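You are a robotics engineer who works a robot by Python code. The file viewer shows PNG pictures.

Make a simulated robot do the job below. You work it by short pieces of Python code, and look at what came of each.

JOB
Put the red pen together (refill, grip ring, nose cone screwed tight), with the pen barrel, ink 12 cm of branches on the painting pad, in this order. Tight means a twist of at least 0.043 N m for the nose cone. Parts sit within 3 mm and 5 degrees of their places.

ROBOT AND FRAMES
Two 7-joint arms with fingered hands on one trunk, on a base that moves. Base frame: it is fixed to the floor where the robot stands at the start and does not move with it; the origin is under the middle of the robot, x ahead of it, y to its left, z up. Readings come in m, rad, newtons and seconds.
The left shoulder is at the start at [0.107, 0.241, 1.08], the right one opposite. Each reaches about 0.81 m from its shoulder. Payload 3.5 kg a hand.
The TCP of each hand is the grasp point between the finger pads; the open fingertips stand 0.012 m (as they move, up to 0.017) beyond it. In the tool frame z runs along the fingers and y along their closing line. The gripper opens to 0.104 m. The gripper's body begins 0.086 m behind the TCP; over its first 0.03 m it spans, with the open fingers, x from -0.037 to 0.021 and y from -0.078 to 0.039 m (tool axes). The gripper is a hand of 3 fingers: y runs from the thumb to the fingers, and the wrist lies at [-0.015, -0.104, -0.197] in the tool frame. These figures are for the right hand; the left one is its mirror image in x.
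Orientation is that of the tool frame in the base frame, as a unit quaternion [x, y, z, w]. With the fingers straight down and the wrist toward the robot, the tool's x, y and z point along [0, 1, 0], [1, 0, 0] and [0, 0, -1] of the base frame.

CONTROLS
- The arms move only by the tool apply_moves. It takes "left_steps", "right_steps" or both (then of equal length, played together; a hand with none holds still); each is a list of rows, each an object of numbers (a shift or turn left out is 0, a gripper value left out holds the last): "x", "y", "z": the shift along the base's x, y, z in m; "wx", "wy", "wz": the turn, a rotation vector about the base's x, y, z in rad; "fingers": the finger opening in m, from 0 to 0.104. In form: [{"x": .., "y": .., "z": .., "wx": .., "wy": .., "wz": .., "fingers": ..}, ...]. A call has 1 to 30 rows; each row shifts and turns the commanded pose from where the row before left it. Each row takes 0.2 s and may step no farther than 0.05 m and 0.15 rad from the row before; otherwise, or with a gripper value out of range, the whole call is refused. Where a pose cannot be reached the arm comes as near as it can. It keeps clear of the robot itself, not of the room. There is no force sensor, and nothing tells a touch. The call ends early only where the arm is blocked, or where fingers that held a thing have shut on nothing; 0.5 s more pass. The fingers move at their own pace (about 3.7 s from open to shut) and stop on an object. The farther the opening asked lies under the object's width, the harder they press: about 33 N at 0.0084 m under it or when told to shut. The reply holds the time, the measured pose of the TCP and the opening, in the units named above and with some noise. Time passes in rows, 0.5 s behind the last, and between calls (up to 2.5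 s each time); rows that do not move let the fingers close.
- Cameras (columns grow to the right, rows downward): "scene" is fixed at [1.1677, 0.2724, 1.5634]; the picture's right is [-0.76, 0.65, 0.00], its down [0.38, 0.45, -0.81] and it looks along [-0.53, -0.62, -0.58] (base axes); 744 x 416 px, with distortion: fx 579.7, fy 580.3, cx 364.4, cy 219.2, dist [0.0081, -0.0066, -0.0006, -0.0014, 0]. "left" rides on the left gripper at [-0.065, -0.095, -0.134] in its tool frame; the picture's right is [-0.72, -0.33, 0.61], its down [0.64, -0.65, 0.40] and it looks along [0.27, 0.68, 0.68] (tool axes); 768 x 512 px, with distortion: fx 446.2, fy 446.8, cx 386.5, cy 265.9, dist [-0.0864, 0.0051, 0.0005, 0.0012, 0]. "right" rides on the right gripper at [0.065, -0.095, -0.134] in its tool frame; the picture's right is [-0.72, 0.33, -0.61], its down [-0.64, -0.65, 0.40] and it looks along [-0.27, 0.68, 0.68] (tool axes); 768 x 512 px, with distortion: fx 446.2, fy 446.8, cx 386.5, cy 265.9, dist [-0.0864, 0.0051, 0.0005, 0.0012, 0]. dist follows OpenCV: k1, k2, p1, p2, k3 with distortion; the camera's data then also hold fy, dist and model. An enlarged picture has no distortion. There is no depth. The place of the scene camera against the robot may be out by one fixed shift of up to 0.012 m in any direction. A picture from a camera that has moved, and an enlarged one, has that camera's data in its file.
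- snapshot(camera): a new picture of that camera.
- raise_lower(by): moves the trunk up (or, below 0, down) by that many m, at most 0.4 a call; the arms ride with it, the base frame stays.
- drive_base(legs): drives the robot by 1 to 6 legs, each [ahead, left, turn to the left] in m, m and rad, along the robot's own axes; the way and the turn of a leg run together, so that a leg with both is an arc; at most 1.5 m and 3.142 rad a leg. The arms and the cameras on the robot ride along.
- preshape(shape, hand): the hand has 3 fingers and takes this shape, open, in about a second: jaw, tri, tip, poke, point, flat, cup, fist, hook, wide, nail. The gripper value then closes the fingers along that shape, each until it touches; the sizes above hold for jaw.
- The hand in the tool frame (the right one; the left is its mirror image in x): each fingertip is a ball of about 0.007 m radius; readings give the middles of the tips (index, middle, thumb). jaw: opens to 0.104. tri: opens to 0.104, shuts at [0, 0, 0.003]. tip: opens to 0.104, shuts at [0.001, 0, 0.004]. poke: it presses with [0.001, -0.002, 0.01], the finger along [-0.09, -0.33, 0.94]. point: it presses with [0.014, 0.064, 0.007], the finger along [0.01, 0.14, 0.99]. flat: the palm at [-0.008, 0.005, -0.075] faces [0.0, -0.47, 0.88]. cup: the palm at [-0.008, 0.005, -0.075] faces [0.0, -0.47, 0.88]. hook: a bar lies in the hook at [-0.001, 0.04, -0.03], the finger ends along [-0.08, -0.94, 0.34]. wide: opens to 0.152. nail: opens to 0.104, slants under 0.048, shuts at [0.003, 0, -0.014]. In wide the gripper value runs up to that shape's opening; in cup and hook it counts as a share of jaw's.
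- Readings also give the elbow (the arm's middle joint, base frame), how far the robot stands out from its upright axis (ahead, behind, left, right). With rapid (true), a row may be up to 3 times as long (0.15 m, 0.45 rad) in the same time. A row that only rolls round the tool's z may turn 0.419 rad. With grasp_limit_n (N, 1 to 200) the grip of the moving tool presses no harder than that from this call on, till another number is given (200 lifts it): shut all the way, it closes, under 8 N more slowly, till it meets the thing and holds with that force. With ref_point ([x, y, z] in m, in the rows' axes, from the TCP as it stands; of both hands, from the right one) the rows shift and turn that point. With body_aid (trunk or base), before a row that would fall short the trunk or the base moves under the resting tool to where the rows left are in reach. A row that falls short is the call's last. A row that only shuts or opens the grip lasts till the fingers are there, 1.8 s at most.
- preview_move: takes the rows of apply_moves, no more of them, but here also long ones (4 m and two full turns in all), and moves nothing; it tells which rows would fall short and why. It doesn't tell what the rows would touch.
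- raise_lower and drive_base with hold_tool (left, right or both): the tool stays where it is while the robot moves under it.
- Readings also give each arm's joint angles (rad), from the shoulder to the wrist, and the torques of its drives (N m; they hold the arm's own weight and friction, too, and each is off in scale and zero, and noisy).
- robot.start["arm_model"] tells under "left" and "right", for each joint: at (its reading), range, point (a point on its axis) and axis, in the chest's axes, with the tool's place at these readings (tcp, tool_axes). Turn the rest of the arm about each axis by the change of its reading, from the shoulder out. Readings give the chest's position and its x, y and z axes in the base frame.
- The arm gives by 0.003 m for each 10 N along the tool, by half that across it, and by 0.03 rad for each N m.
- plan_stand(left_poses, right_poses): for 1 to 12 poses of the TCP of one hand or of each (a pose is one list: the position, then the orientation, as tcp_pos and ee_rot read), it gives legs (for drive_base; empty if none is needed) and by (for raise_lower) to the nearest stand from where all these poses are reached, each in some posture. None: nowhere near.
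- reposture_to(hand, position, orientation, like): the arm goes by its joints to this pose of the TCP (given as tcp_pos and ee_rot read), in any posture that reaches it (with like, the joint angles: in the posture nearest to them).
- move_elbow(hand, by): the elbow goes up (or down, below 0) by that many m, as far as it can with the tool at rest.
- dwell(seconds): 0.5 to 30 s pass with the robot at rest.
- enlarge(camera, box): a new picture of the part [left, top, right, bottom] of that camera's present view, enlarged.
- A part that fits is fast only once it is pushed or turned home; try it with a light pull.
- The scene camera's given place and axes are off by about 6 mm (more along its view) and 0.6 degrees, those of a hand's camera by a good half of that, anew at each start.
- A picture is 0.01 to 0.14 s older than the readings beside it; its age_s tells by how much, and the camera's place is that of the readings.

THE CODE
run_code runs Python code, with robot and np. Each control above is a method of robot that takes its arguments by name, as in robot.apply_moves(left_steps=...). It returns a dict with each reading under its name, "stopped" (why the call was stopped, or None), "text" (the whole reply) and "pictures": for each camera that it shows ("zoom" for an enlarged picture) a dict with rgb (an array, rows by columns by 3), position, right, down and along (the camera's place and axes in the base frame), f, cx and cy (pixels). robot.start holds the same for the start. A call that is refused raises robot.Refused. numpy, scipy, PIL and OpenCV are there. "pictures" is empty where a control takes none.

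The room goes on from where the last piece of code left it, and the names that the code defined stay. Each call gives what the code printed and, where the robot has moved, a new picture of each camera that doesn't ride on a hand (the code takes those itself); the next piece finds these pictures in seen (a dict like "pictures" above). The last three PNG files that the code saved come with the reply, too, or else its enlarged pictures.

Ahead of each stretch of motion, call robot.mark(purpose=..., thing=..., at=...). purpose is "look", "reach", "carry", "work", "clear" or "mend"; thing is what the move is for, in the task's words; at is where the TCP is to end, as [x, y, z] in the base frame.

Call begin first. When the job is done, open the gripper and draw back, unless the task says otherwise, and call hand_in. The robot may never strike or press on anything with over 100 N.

Request:
begin()

```text
The code runs in /workdir/runs/start0.
clock: 0.0
left_tcp_pos: [0.5648, 0.0317, 1.2044]
left_ee_rot: [0.707, 0.707, 0.0, -0.001]
left_opening: 0.1035
left_shape: jaw
left_fingertips: [[-0.0051, 0.0572, 0.0024], [0.0114, 0.059, 0.0039], [0.0004, -0.0586, 0.0018]]
left_joint angles: [2.204, 0.054, -0.925, 1.166, 1.038, -2.011, 0.904]
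left_joint torques: [13.21, 1.33, 4.68, -0.01, -0.48, 0.51, -0.01]
left_elbow: [0.3792, 0.2346, 1.2083]
right_tcp_pos: [0.406, -0.3514, 1.1128]
right_ee_rot: [0.707, 0.707, 0.0, 0.0]
right_opening: 0.1034
right_shape: jaw
right_fingertips: [[0.0063, 0.0578, 0.0021], [-0.0107, 0.059, 0.0039], [0.0001, -0.0589, 0.0018]]
right_joint angles: [1.723, 1.257, -0.466, 2.154, 1.604, -2.011, 0.784]
right_joint torques: [5.02, 0.82, 3.0, -1.8, -0.38, 0.38, 0.01]
right_elbow: [0.2135, -0.5232, 1.0956]
trunk travel left (down, up): [-0.179, 0.575]
robot x, y, heading: [-0.0021, 0.0014, -0.001]
stands out: [0.641, 0.24, 0.309, 0.598]
chest position: [0.0871, -0.0001, 1.0847]
chest axes: [[0.9697, 0.0, -0.2442], [0.0, 1.0, 0.0], [0.2442, 0.0, 0.9697]]
at 0 s; pictures: scene
```

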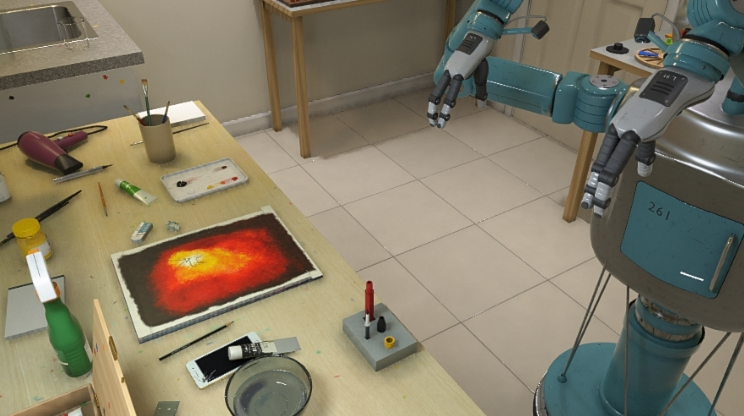

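```python
import json
from PIL import Image
print(robot.start.keys())
print(robot.start['arm_model'])
sc=robot.start['pictures']['scene']
print({k:v for k,v in sc.items() if k!='rgb'})
r=robot.enlarge(camera='scene',box=[325,265,445,385])
print(r['text'])
z1=r['pictures']['zoom'];print({k:v for k,v in z1.items() if k!='rgb'}, z1['rgb'].shape)
r=robot.enlarge(camera='scene',box=[100,190,340,360])
z2=r['pictures']['zoom']
```

```text
dict_keys(['stopped', 'text', 'clock', 'left_tcp_pos', 'left_ee_rot', 'left_opening', 'left_shape', 'left_fingertips', 'left_joint angles', 'left_joint torques', 'left_elbow', 'right_tcp_pos', 'right_ee_rot', 'right_opening', 'right_shape', 'right_fingertips', 'right_joint angles', 'right_joint torques', 'right_elbow', 'trunk travel left (down, up)', 'robot x, y, heading', 'stands out', 'chest position', 'chest axes', 'pictures', 'arm_model'])
{'left': {'at': [2.20487, 0.05323, -0.9245, 1.16588, 1.03777, -2.0101, 0.9046], 'range': [[-1.15192, 2.96706], [-0.40143, 2.56563], [-2.56563, 2.56563], [0.03491, 2.51327], [-2.86234, 2.86234], [-2.00713, 2.00713], [-3.00197, 3.00197]], 'point': [[0.02, 0.1735, 0.0], [0.02, 0.2405, 0.0], [0.0928, 0.2453, 0.0535], [0.2534, 0.2337, 0.1931], [0.2801, 0.1807, 0.2655], [0.284, 0.046, 0.3984], [0.3268, 0.046, 0.3639]], 'axis': [[0.0, -1.0, 0.0], [-0.5924, 0.0, 0.8056], [-0.8045, -0.0533, -0.5916], [0.4988, -0.6014, -0.6241], [-0.0205, 0.7117, -0.7022], [-0.4929, -0.6182, -0.6123], [-0.7786, -0.0008, 0.6276]], 'slides': [False, False, False, False, False, False, False], 'tcp': [0.4334, 0.031, 0.2326], 'tool_axes': [[-0.0008, 1.0, 0.0002], [0.9697, 0.0007, 0.2441], [0.2441, 0.0004, -0.9697]]}, 'right': {'at': [1.72299, 1.25681, -0.46548, 2.15374, 1.60448, -2.0101, 0.7833], 'range': [[-1.15192, 2.96706], [-0.40143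, 2.56563], [-2.56563, 2.56563], [0.03491, 2.51327], [-2.86234, 2.86234], [-2.00713, 2.00713], [-3.00197, 3.00197]], 'point': [[0.02, -0.1735, 0.0], [0.02, -0.2405, 0.0], [0.0476, -0.3266, 0.0042], [0.1203, -0.5234, 0.0414], [0.1385, -0.487, 0.1257], [0.152, -0.366, 0.2706], [0.1948, -0.366, 0.2361]], 'axis': [[0.0, -1.0, 0.0], [0.1516, 0.0, -0.9884], [0.3053, -0.9511, 0.0468], [-0.9081, -0.2761, 0.3148], [0.071, 0.6394, 0.7656], [0.443, -0.7079, 0.5501], [0.7786, -0.0002, -0.6275]], 'slides': [False, False, False, False, False, False, False], 'tcp': [0.3014, -0.351, 0.1048], 'tool_axes': [[-0.0004, 1.0, -0.0009], [0.9697, 0.0006, 0.2442], [0.2442, -0.0008, -0.9697]]}}
{'position': array([1.1677, 0.2724, 1.5634]), 'right': array([-0.7616,  0.6481,  0.    ]), 'down': array([ 0.3789,  0.4453, -0.8112]), 'along': array([-0.5257, -0.6178, -0.5847]), 'f': 579.7, 'cx': 364.4, 'cy': 219.2, 'fy': 580.3, 'dist': array([ 0.0081, -0.0066, -0.0006, -0.0014,  0.    ]), 'model': 'radial', 'age_s': 0.038}
3.48 times; it has an f, cx and cy of its own
{'position': array([1.1677, 0.2724, 1.5634]), 'right': array([-0.7616,  0.6481,  0.    ]), 'down': array([ 0.3789,  0.4453, -0.8112]), 'along': array([-0.5257, -0.6178, -0.5847]), 'f': 2015.1, 'cx': 300.1, 'cy': -159.1, 'age_s': 0.038} (417, 744, 3)
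at 0 s; pictures: 002_zoom.png, 003_zoom.png
```

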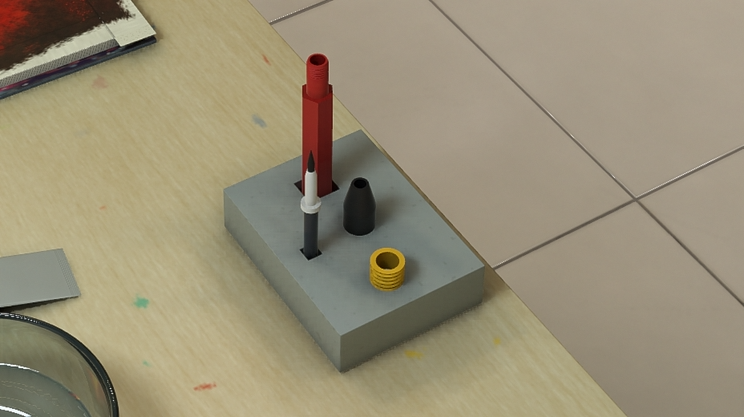

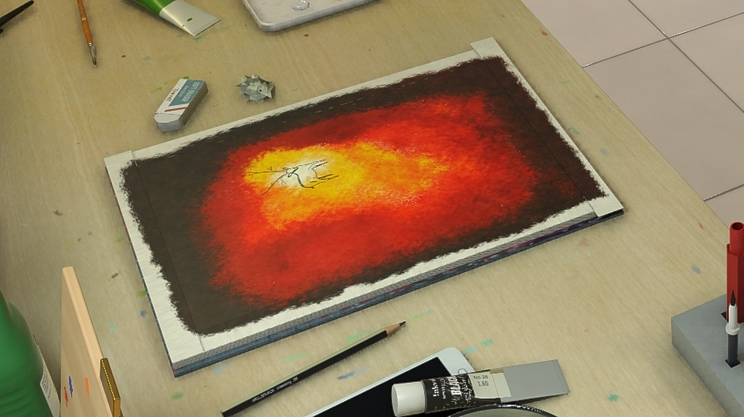

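```python
r=robot.enlarge(camera='scene',box=[325,275,445,345])
z3=r['pictures']['zoom'];print({k:v for k,v in z3.items() if k!='rgb'})
Image.fromarray(z3['rgb']).resize((1488,834),Image.LANCZOS).save('a.png')
for h in ['left','right']:
    r=robot.snapshot(camera=h)
    p=r['pictures'][h]
    print({k:v for k,v in p.items() if k!='rgb'})
    Image.fromarray(p['rgb']).save(h+'.png')
    globals()['p0'+h]=p
```

```text
{'position': array([1.1677, 0.2724, 1.5634]), 'right': array([-0.7616,  0.6481,  0.    ]), 'down': array([ 0.3789,  0.4453, -0.8112]), 'along': array([-0.5257, -0.6178, -0.5847]), 'f': 3450.1, 'cx': 249.1, 'cy': -331.6, 'age_s': 0.038}
{'position': array([ 0.4692, -0.0337,  1.3385]), 'right': array([-0.3256, -0.7196, -0.6132]), 'down': array([-0.6545,  0.6396, -0.4032]), 'along': array([ 0.6824,  0.2701, -0.6793]), 'f': 446.2, 'cx': 386.5, 'cy': 265.9, 'fy': 446.8, 'dist': array([-0.0864,  0.0051,  0.0005,  0.0012,  0.    ]), 'model': 'radial', 'age_s': 0.029}
{'position': array([ 0.3104, -0.2866,  1.2464]), 'right': array([ 0.3284, -0.7192,  0.6123]), 'down': array([-0.6528, -0.6413, -0.4031]), 'along': array([ 0.6825, -0.2674, -0.6802]), 'f': 446.2, 'cx': 386.5, 'cy': 265.9, 'fy': 446.8, 'dist': array([-0.0864,  0.0051,  0.0005,  0.0012,  0.    ]), 'model': 'radial', 'age_s': 0.024}
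at 0 s; pictures: a.png, left.png, right.png
```

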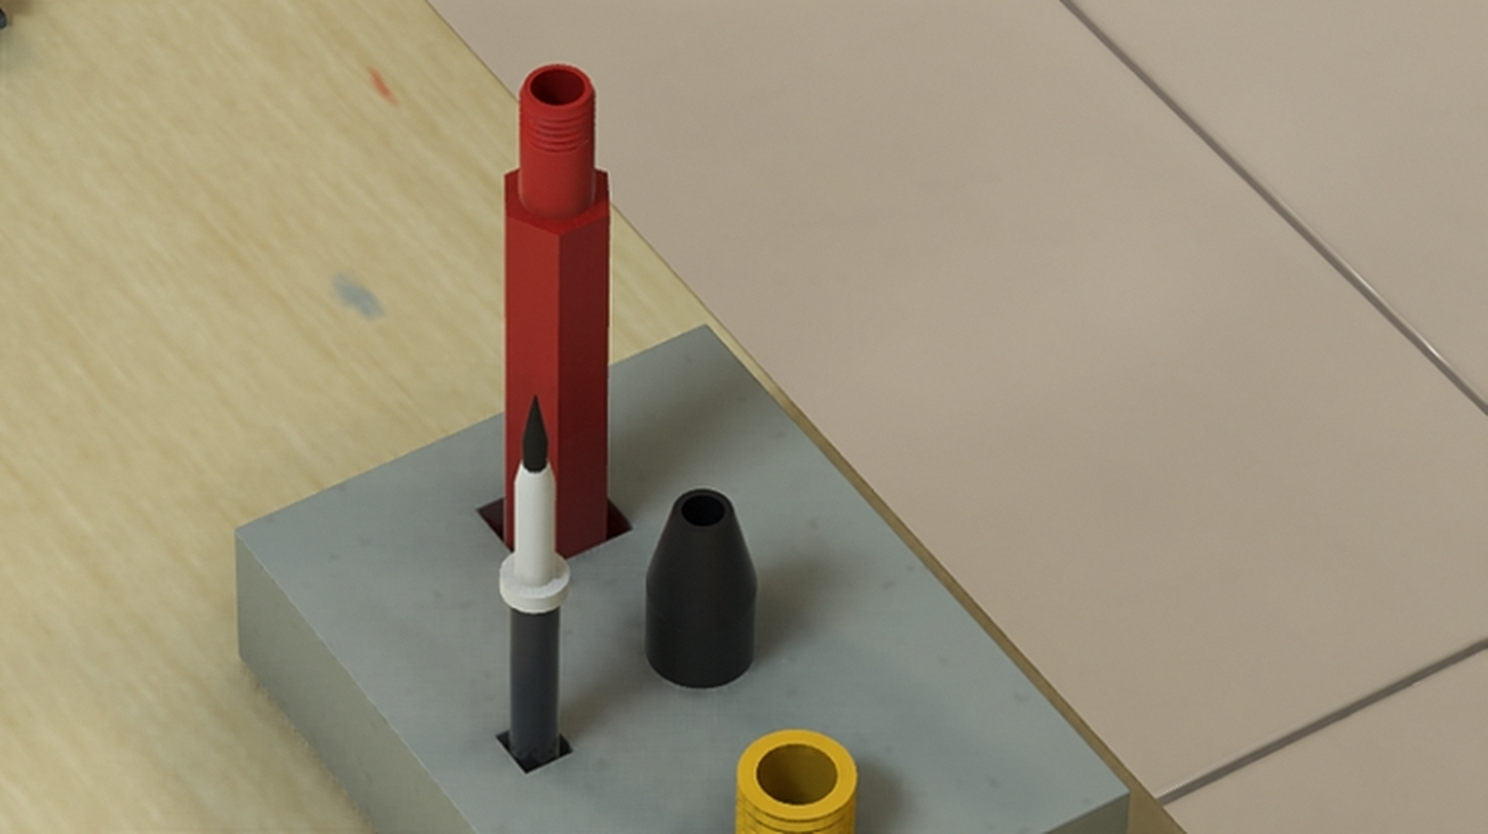

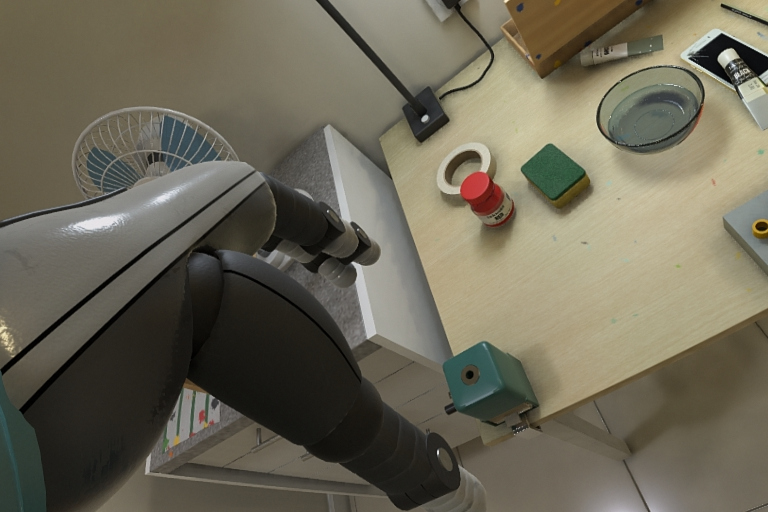

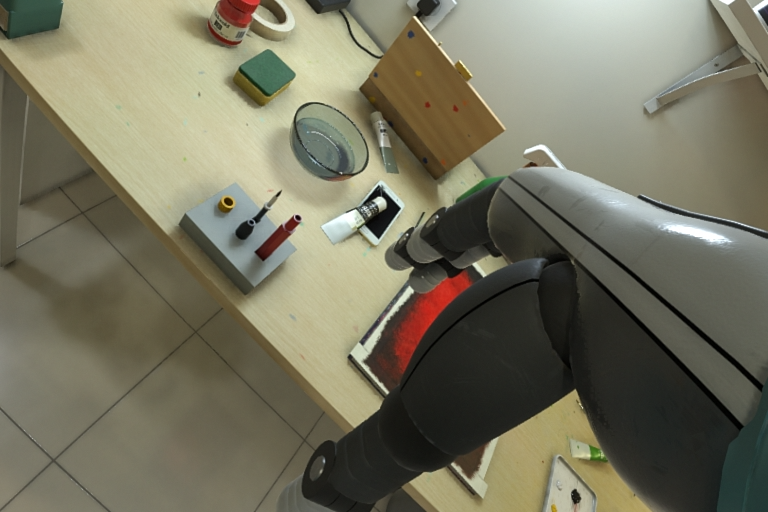

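```python
r=robot.enlarge(camera='right',box=[165,175,325,300])
zr=r['pictures']['zoom'];print({k:v for k,v in zr.items() if k!='rgb'},zr['rgb'].shape)
Image.fromarray(zr['rgb']).resize((1536,1024),Image.LANCZOS).save('a.png')
r=robot.enlarge(camera='scene',box=[325,310,445,380])
z4=r['pictures']['zoom'];print({k:v for k,v in z4.items() if k!='rgb'})
Image.fromarray(z4['rgb']).resize((1488,834),Image.LANCZOS).save('b.png')
r=robot.enlarge(camera='left',box=[648,180,768,280])
zl=r['pictures']['zoom'];print({k:v for k,v in zl.items() if k!='rgb'})
Image.fromarray(zl['rgb']).resize((1536,1024),Image.LANCZOS).save('c.png')
```

```text
{'position': array([ 0.3104, -0.2866,  1.2464]), 'right': array([ 0.3284, -0.7192,  0.6123]), 'down': array([-0.6528, -0.6413, -0.4031]), 'along': array([ 0.6825, -0.2674, -0.6802]), 'f': 1781.9, 'cx': 962.1, 'cy': 372.8, 'age_s': 0.024} (512, 768, 3)
{'position': array([1.1677, 0.2724, 1.5634]), 'right': array([-0.7616,  0.6481,  0.    ]), 'down': array([ 0.3789,  0.4453, -0.8112]), 'along': array([-0.5257, -0.6178, -0.5847]), 'f': 3454.2, 'cx': 248.7, 'cy': -540.7, 'age_s': 0.038}
{'position': array([ 0.4692, -0.0337,  1.3385]), 'right': array([-0.3256, -0.7196, -0.6132]), 'down': array([-0.6545,  0.6396, -0.4032]), 'along': array([ 0.6824,  0.2701, -0.6793]), 'f': 2126.7, 'cx': -1234.7, 'cy': 440.9, 'age_s': 0.029}
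at 0 s; pictures: a.png, b.png, c.png
```

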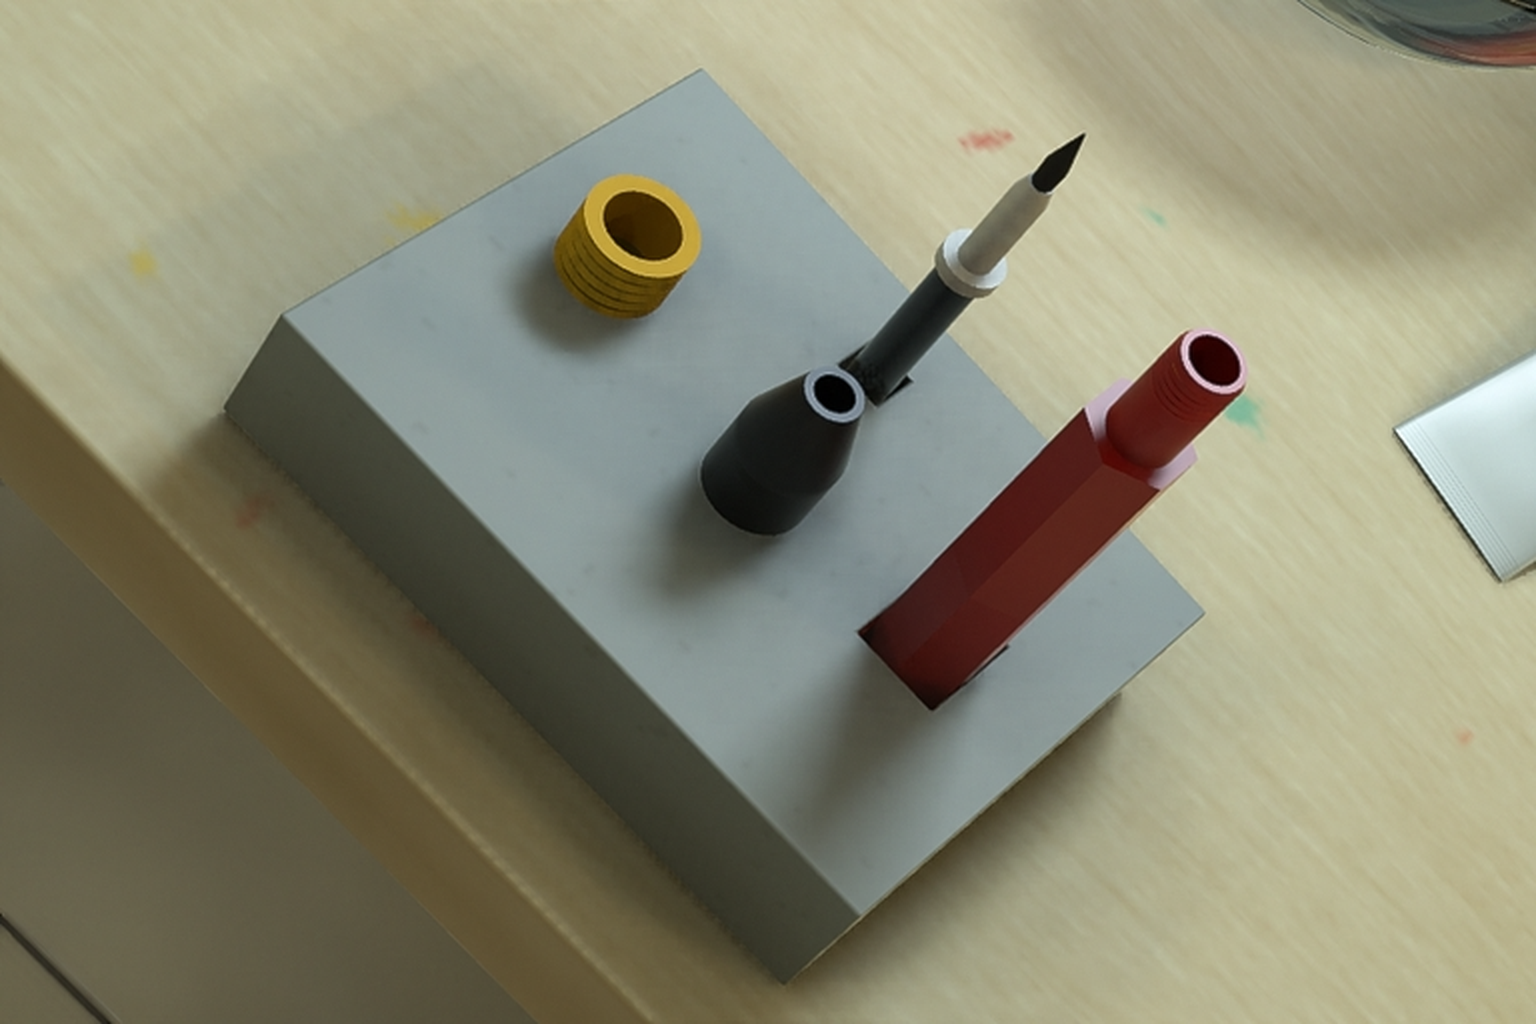

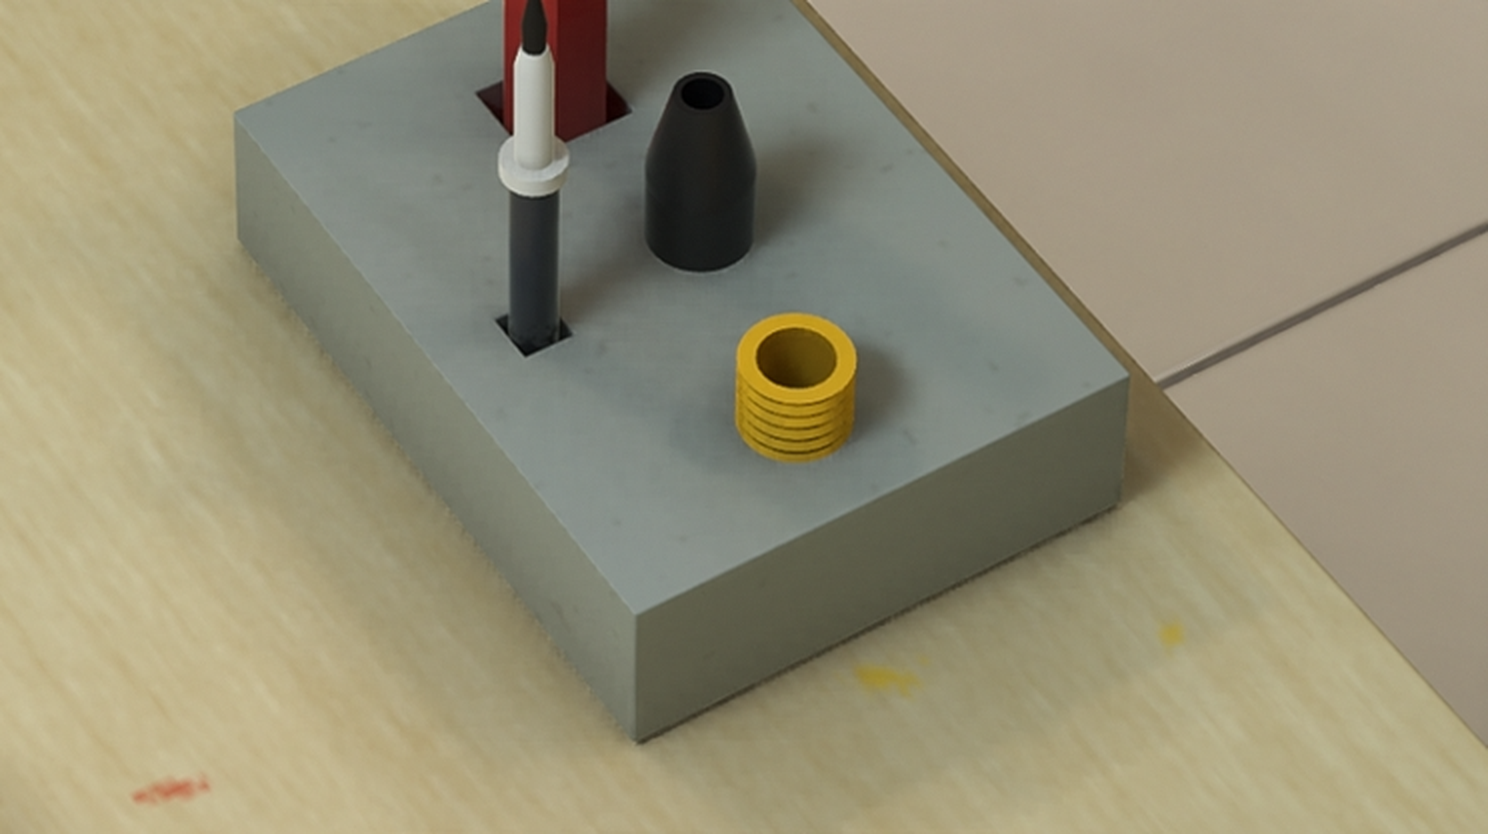

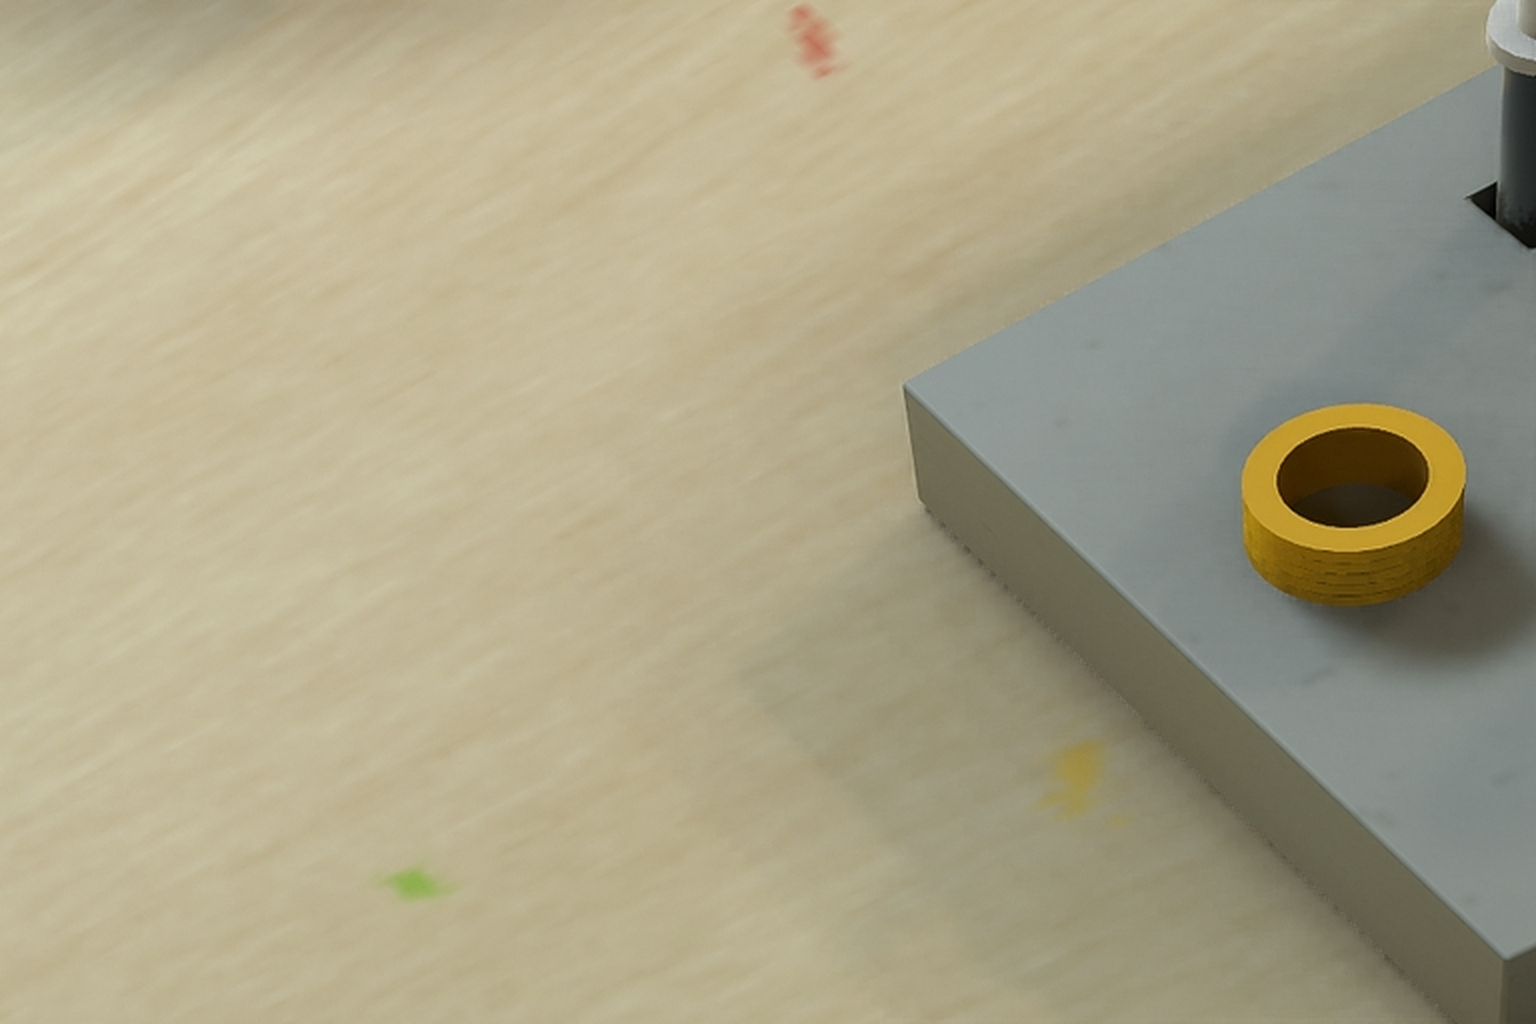

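```python
import cv2
from scipy.spatial.transform import Rotation as Rot
from scipy.optimize import least_squares
np.set_printoptions(precision=4,suppress=True,linewidth=160)
def camR(p):
    M=np.array([p['right'],p['down'],p['along']]).T
    U,S,Vt=np.linalg.svd(M);return U@Vt
def ray(p,u,v,s=2):
    u=(u+.5)/s-.5;v=(v+.5)/s-.5
    if 'dist' in p:
        K=np.array([[p['f'],0,p['cx']],[0,p['fy'],p['cy']],[0,0,1]])
        x,y=cv2.undistortPoints(np.array([[[u,v]]],float),K,np.array(p['dist']))[0,0]
    else: x=(u-p['cx'])/p['f'];y=(v-p['cy'])/p['f']
    d=camR(p)@np.array([x,y,1]);return np.array(p['position']),d/np.linalg.norm(d)
def proj(p,X,s=2):
    X=np.atleast_2d(X);c=(X-p['position'])@camR(p)
    if 'dist' in p:
        K=np.array([[p['f'],0,p['cx']],[0,p['fy'],p['cy']],[0,0,1]])
        uv=cv2.projectPoints(c,np.zeros(3),np.zeros(3),K,np.array(p['dist']))[0][:,0]
    else: uv=c[:,:2]/c[:,2:]*p['f']+[p['cx'],p['cy']]
    return (uv+.5)*s-.5
def tri(rays):
    A=np.zeros((3,3));b=np.zeros(3)
    for o,d in rays:
        P=np.eye(3)-np.outer(d,d);A+=P;b+=P@o
    X=np.linalg.solve(A,b)
    return X,[round(float(np.linalg.norm(np.cross(X-o,d)))*1000,1) for o,d in rays]
def onz(r,z):
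    o,d=r;return o+d*(z-o[2])/d[2]
obs={
'c_pp':[(z4,637,614),(zr,702,68),(zl,904,386)],
'c_mp':[(z4,1129,376),(zr,283,316),(zl,1505,958)],
'c_mm':[(z3,706,324),(zr,860,915)],
'c_pm':[(z4,235,112),(zr,1205,613)],
'b_mp':[(z4,1120,505),(zr,224,411)],
'b_pp':[(z4,637,742),(zl,920,502)],
'ring':[(z4,796.5,357.5),(zr,642,226),(zl,1353,477)],
'cone':[(z4,702.5,93),(zr,834,394)],
'barrel':[(z3,557.5,87),(zr,1213.5,361)],
'tip':[(z3,535,393),(zr,1085,133)],
}
for k,o in obs.items():
    print(k,*tri([ray(*a) for a in o]))
```

```text
c_pp [ 0.7181 -0.2256  0.7732] [2.1, 3.5, 4.5]
c_mp [ 0.6304 -0.2118  0.7724] [2.2, 3.2, 4.2]
c_mm [ 0.6087 -0.3316  0.7713] [0.4, 0.4]
c_pm [ 0.6963 -0.3457  0.7713] [0.0, 0.0]
b_mp [ 0.6274 -0.2137  0.7426] [0.7, 0.7]
b_pp [ 0.7193 -0.2217  0.7515] [1.0, 1.0]
ring [ 0.675  -0.2385  0.786 ] [2.1, 3.3, 4.3]
cone [ 0.6577 -0.2783  0.802 ] [0.4, 0.4]
barrel [ 0.6571 -0.3141  0.8637] [0.1, 0.1]
tip [ 0.6905 -0.2801  0.8464] [0.1, 0.1]
at 0 s; pictures: none, as the robot has not moved
```

```python
def zoom(cam,box,name=None,s=2):
    r=robot.enlarge(camera=cam,box=[int(round(b)) for b in box]);p=r['pictures']['zoom']
    if name:
        im=Image.fromarray(p['rgb']);im.resize((im.width*s,im.height*s),Image.LANCZOS).save(name)
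    return p
zh1=zoom('scene',[560,120,690,225],'a.png')
zh2=zoom('scene',[400,60,520,135],'b.png')
zh3=zoom('right',[340,180,540,320],'c.png')
r=robot.snapshot(camera='scene');print(r.keys(),r['text'])
print([m for m in dir(robot) if not m.startswith('_')])
```

```text
dict_keys(['stopped', 'text', 'taken', 'pictures']) taken
['Refused', 'start']
at 0 s; pictures: a.png, b.png, c.png
```

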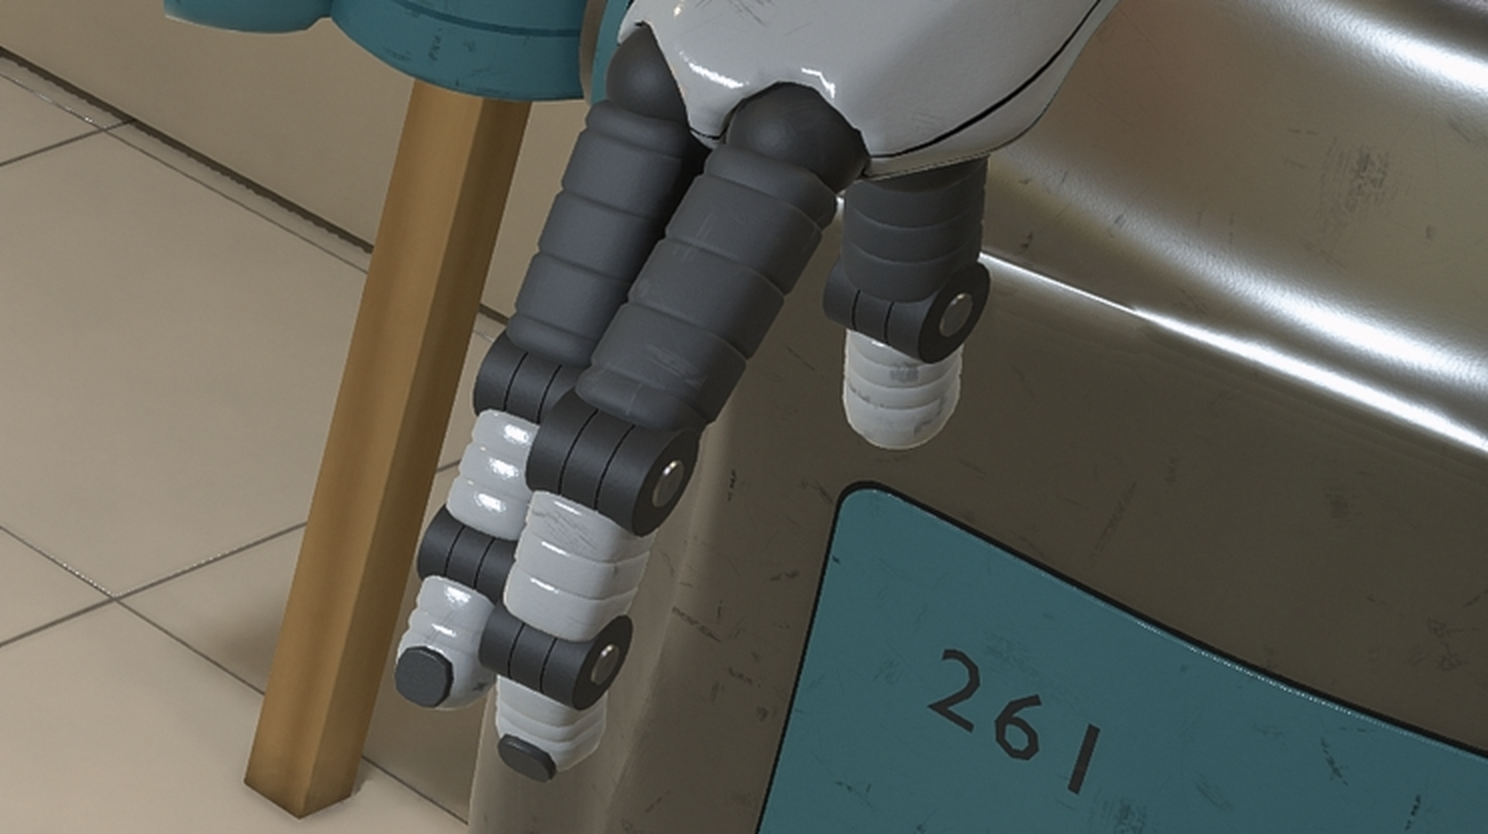

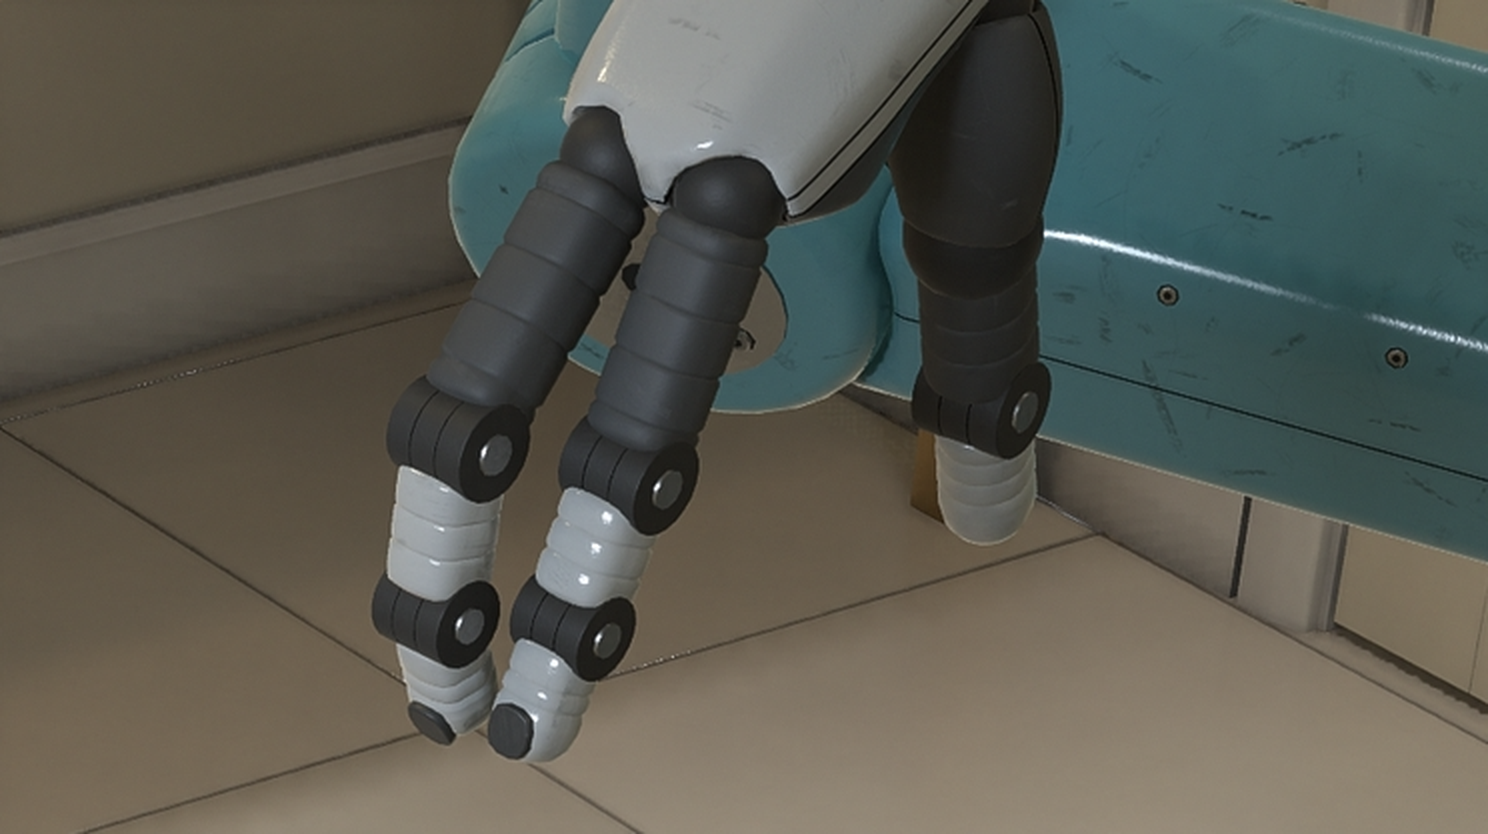

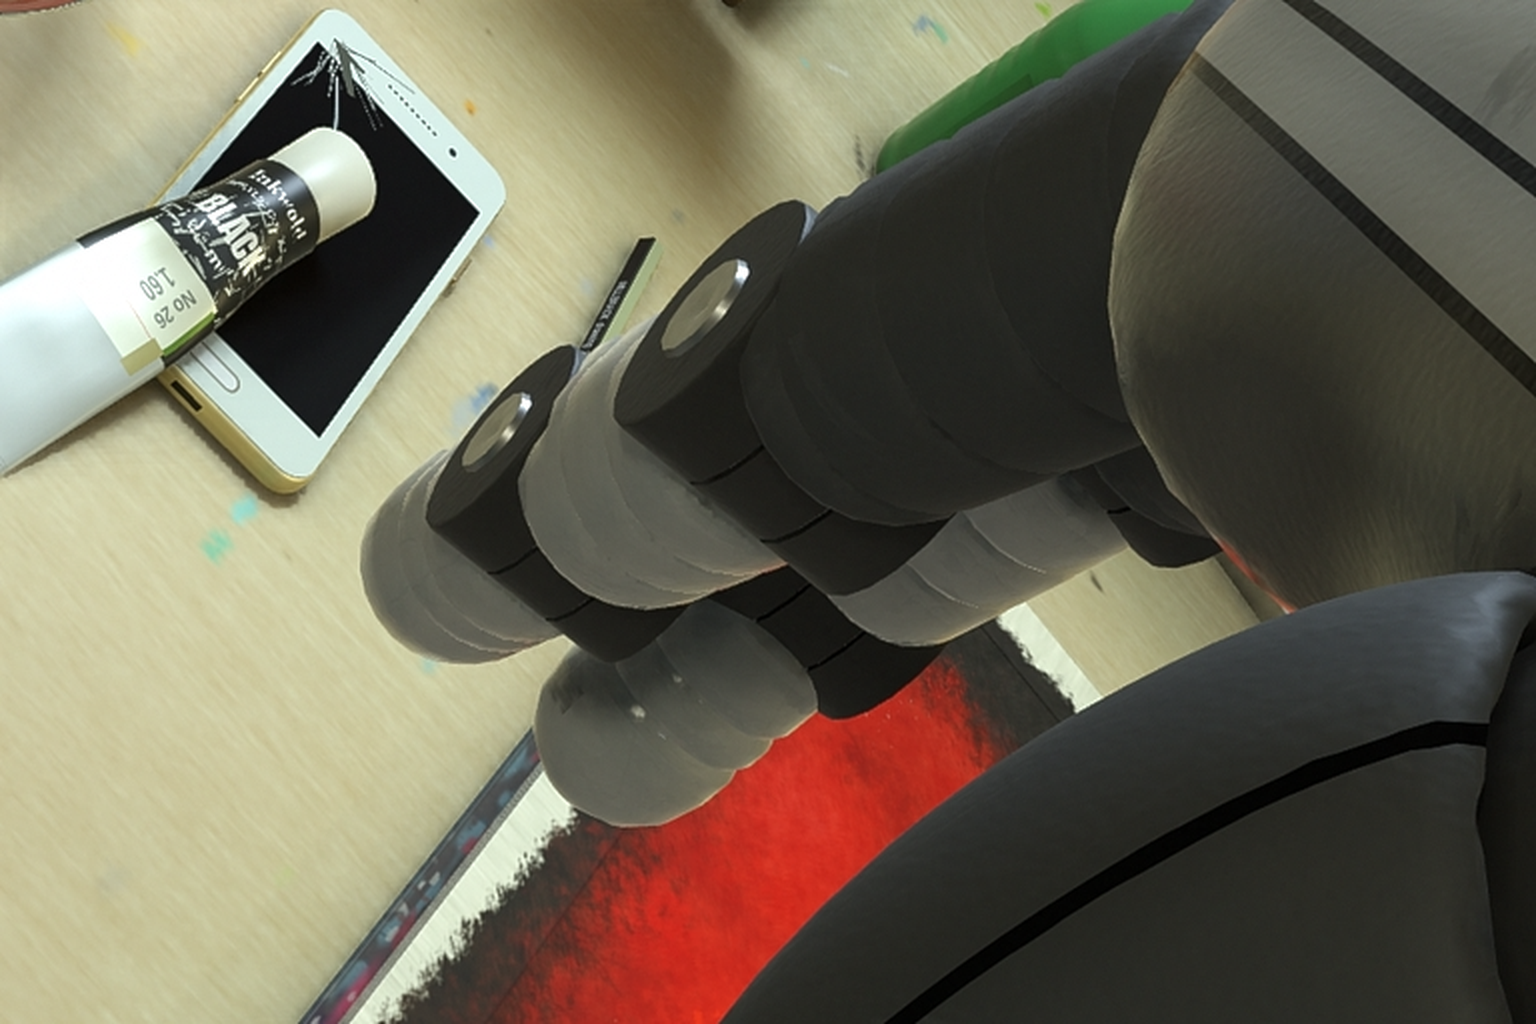

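```python
AM=robot.start['arm_model']
S=dict(robot.start)
def fk(hand,q,st=None,full=False):
    st=st or S
    m=AM[hand];R=np.eye(3);t=np.zeros(3);pts=[];axs=[]
    for i in range(7):
        a=np.array(m['axis'][i]);a/=np.linalg.norm(a);p=np.array(m['point'][i])
        pts.append(R@p+t);axs.append(R@a)
        Ri=Rot.from_rotvec(a*(q[i]-m['at'][i])).as_matrix()
        t=R@(p-Ri@p)+t;R=R@Ri
    C=np.array(st['chest axes']).T;c=np.array(st['chest position'])
    P=C@(R@np.array(m['tcp'])+t)+c;RR=C@R@np.array(m['tool_axes']).T
    if full:return P,RR,np.array(pts)@C.T+c,np.array(axs)@C.T
    return P,RR
print(fk('right',S['right_joint angles'],full=True))
R0=np.array([[0,1,0],[1,0,0],[0,0,-1.]]).T
def Rz(d):return Rot.from_euler('z',d,degrees=True).as_matrix()
def Rx(d):return Rot.from_euler('x',d,degrees=True).as_matrix()
def Ry(d):return Rot.from_euler('y',d,degrees=True).as_matrix()
def ik(hand,P,R,q0,st=None):
    rg=np.array(AM[hand]['range']);q0=np.clip(q0,rg[:,0]+1e-3,rg[:,1]-1e-3)
    def f(q):
        p,r=fk(hand,q,st);return np.r_[(p-P)*10,Rot.from_matrix(r@R.T).as_rotvec()*2,(q-q0)*0.01]
    s=least_squares(f,q0,bounds=(rg[:,0],rg[:,1]));return s.x,np.linalg.norm(s.fun[:6])
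for hand in ['right']:
  for sg in (1,-1):
    q=np.array(S[hand+'_joint angles'])
    for yaw in range(0,181,20):
        q,e=ik(hand,np.array([.657,-.314,.87]),Rz(sg*yaw)@R0,q);print(hand,sg*yaw,q.round(2),round(e,3))
d=np.array([.657,-.314,.87])-S['right_tcp_pos']
for sg in (1,-1):
    r=robot.preview_move(right_steps=[dict(x=d[0],y=d[1],z=d[2])]+[dict(wz=sg*0.2)]*16);print(r['text'])
```

```text
(array([ 0.4049, -0.3513,  1.1125]), array([[ 0.0007,  1.    , -0.0007],
       [ 1.    , -0.0007, -0.0014],
       [-0.0014, -0.0007, -1.    ]]), array([[ 0.1065, -0.1736,  1.0798],
       [ 0.1065, -0.2406,  1.0798],
       [ 0.1343, -0.3267,  1.0772],
       [ 0.2138, -0.5235,  1.0955],
       [ 0.2521, -0.4871,  1.1727],
       [ 0.3006, -0.366 ,  1.3099],
       [ 0.3337, -0.3661,  1.266 ]]), array([[ 0.    , -1.    ,  0.    ],
       [-0.0944,  0.    , -0.9955],
       [ 0.3073, -0.9512, -0.0292],
       [-0.8035, -0.2759,  0.5275],
       [ 0.2561,  0.6397,  0.7247],
       [ 0.5637, -0.7079,  0.4256],
       [ 0.6012, -0.0015, -0.7991]]))
right 0 [ 1.35  0.84 -0.9   1.55  0.9  -1.31  0.56] 0.0
right 20 [ 1.34  0.84 -0.85  1.44  1.15 -1.22  0.08] 0.0
right 40 [ 1.36  0.79 -0.79  1.25  1.38 -1.28 -0.43] 0.0
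right 60 [ 1.45  0.68 -0.77  0.97  1.52 -1.44 -0.91] 0.0
right 80 [ 1.62  0.5  -0.8   0.51  1.54 -1.65 -1.43] 0.0
right 100 [ 1.74  0.36 -0.84  0.2   1.48 -1.78 -1.87] 0.176
right 120 [ 1.75  0.33 -0.87  0.2   1.4  -1.89 -2.16] 0.36
right 140 [ 1.77  0.28 -0.97  0.2   1.36 -1.98 -2.47] 0.486
right 160 [ 1.81  0.24 -1.45  0.2   1.64 -2.01 -2.8 ] 0.541
right 180 [ 1.84  0.26 -1.67  0.37  1.7  -2.01 -3.  ] 0.54
right 0 [ 1.35  0.84 -0.9   1.55  0.9  -1.31  0.56] 0.0
right -20 [ 1.36  0.77 -0.92  1.57  0.7  -1.5   0.93] 0.0
right -40 [ 1.39  0.66 -0.95  1.51  0.56 -1.71  1.24] 0.0
right -60 [ 1.43  0.54 -0.96  1.37  0.47 -1.9   1.49] 0.0
right -80 [ 1.54  0.44 -1.07  1.15  0.52 -2.01  1.77] 0.0
right -100 [ 1.7   0.33 -1.33  0.82  0.79 -2.01  2.07] 0.0
right -120 [ 1.77  0.05 -1.32  0.2   0.78 -1.94  2.13] 0.05
right -140 [ 1.79  0.08 -1.39  0.2   0.99 -2.01  2.45] 0.259
right -160 [ 1.84  0.12 -1.82  0.2   1.6  -2.01  2.79] 0.421
right -180 [ 1.86  0.11 -2.57  0.09  2.49 -1.99  3.  ] 0.532
right hand would fall short: row 9, 10, 11, 12, 13, 14, 15, 16, 17 (row 9: the arm is stretched; short by 0.003 m and 0.105 rad; no clear posture reaches the last pose from here; it does with the base 0.1 m ahead and 0.0 to the left and the trunk moved by -0.15; with body_aid the robot looks for a place from which the rows are in reach)
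right fingertips at the last pose, as now bent (base frame): [[0.599, -0.323, 0.867], [0.597, -0.306, 0.866], [0.716, -0.31, 0.868]]
right hand would fall short: row 12, 13, 14, 15, 16, 17 (row 12: the arm is stretched; short by 0.001 m and 0.175 rad; no clear posture reaches the last pose from here; it does with the base 0.1 m ahead and 0.0 to the left and the trunk moved by -0.15; with body_aid the robot looks for a place from which the rows are in reach)
right fingertips at the last pose, as now bent (base frame): [[0.599, -0.316, 0.867], [0.599, -0.299, 0.866], [0.716, -0.317, 0.868]]
at 0 s; pictures: scene
```

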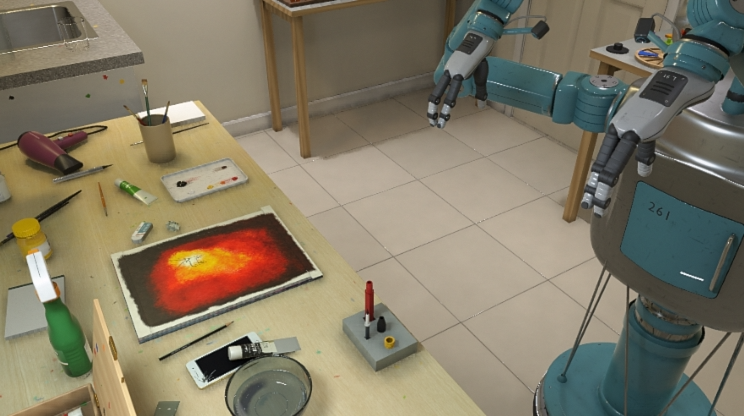

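```python
# bundle: right cam fixed, scene cam 6-dof correction; box model
def corr(p,d):
    q=dict(p);R=Rot.from_rotvec(d[3:]).as_matrix()@camR(p)
    q['position']=np.array(p['position'])+d[:3];q['right'],q['down'],q['along']=R.T;return q
def model(x):
    cx,cy,zt,yaw,a,b,h=x[:7];R=Rz(yaw);c=np.array([cx,cy,zt]);M={}
    for n,(i,j) in dict(pp=(1,1),mp=(-1,1),mm=(-1,-1),pm=(1,-1)).items():
        M['c_'+n]=c+R@[i*a,j*b,0];M['b_'+n]=c+R@[i*a,j*b,-h]
        M['s_'+n]=c+R@[x[13]+i*x[19],x[14]+j*x[20],0];M['r_'+n]=c+R@[x[16]+i*x[21],x[17]+j*x[21],0]
    for k,n in enumerate(['ring','cone','barrel','tip']):M[n]=c+R@x[7+3*k:10+3*k]
    return M
ob=[(k,*a) for k,o in obs.items() for a in o]
ob+=[('b_mm',zr,785,984),('b_pm',z4,238,241),('s_pm',z3,476,511),('s_mp',z3,632,528),('s_mp',zr,857,632),('s_mm',zr,932,711),('s_pm',zr,1009,648),
('r_pm',z3,496,735),('r_pp',z3,526,773),('r_mp',z3,573,751),('r_mm',zr,881,407),('r_pm',zr,914,381)]
def res(x):
    M=model(x);out=[]
    for k,p,u,v in ob:
        d=x[28:34] if p is zr else x[34:40] if p is zl else x[22:28]
        out+=list(proj(corr(p,d),M[k])[0]-[u,v])
    return np.r_[out,x[22:25]/.007,x[25:28]/.007,x[28:31]/.002,x[31:34]/.004,x[34:37]/.002,x[37:40]/.004]
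x0=np.r_[.663,-.279,.772,-10,.045,.06,.03,0,.04,.014,0,0,.03,0,-.035,.092,.025,0,.075,.009,.008,.004,np.zeros(18)]
s=least_squares(res,x0);xb=s.x
print(xb[:7],xb[7:19].reshape(4,3),xb[19:22],xb[22:].reshape(3,6),np.abs(s.fun).max(),s.fun.std(),sep='\n')
M=model(xb)
for k in ['ring','cone','barrel','tip']:print(k,M[k])
dS=xb[22:28]
# heights on the axes from the scene picture
def hz(p,xy,v):
    zs=np.linspace(.74,.95,2101);uv=proj(p,np.c_[np.tile(xy,(len(zs),1)),zs]);return zs[np.argmin(abs(uv[:,1]-v))]
p=corr(z3,dS)
for n,v in dict(tip=393,nibbase=465,taper=487,collartop=578,collarbot=589).items():print(n,round(hz(p,M['tip'][:2],v)-xb[2],4))
for n,v in dict(top=87,threadend=128,shoulder=196).items():print(n,round(hz(p,M['barrel'][:2],v)-xb[2],4))
for n,v in dict(top=510,cyl=590,bot=650).items():print(n,round(hz(p,M['cone'][:2],v)-xb[2],4))
for uv in [(104,158),(493,37),(623,208),(172,364),(300,175)]:print(onz(ray(corr(z2,dS),*uv,s=1),.755))
```

```text
[ 0.6624 -0.2773  0.7758 -9.1391  0.0444  0.0596  0.0291]
[[ 0.0038  0.0401  0.0133]
 [-0.0046  0.0006  0.0304]
 [ 0.0001 -0.035   0.0922]
 [ 0.0279  0.0037  0.0746]]
[0.0096 0.0083 0.0044]
[[ 0.0047  0.0027  0.0082  0.0003 -0.0004 -0.0044]
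 [ 0.0016  0.0007  0.0009  0.0015 -0.0019  0.0021]
 [-0.002  -0.0009 -0.0016 -0.004   0.0039 -0.002 ]]
2.4578428923655338
0.7558340834350451
ring [ 0.6725 -0.2383  0.7891]
cone [ 0.658  -0.276   0.8062]
barrel [ 0.657  -0.3118  0.868 ]
tip [ 0.6905 -0.2781  0.8504]
tip 0.0746
nibbase 0.0598
taper 0.0552
collartop 0.036
collarbot 0.0336
top 0.0921
threadend 0.0838
shoulder 0.0698
top 0.0304
cyl 0.013
bot -0.0003
[ 0.9487 -0.8484  0.755 ]
[ 0.5751 -0.7828  0.755 ]
[ 0.6339 -0.4882  0.755 ]
[ 1.0042 -0.5694  0.755 ]
[ 0.8253 -0.711   0.755 ]
at 0 s; pictures: none, as the robot has not moved
```

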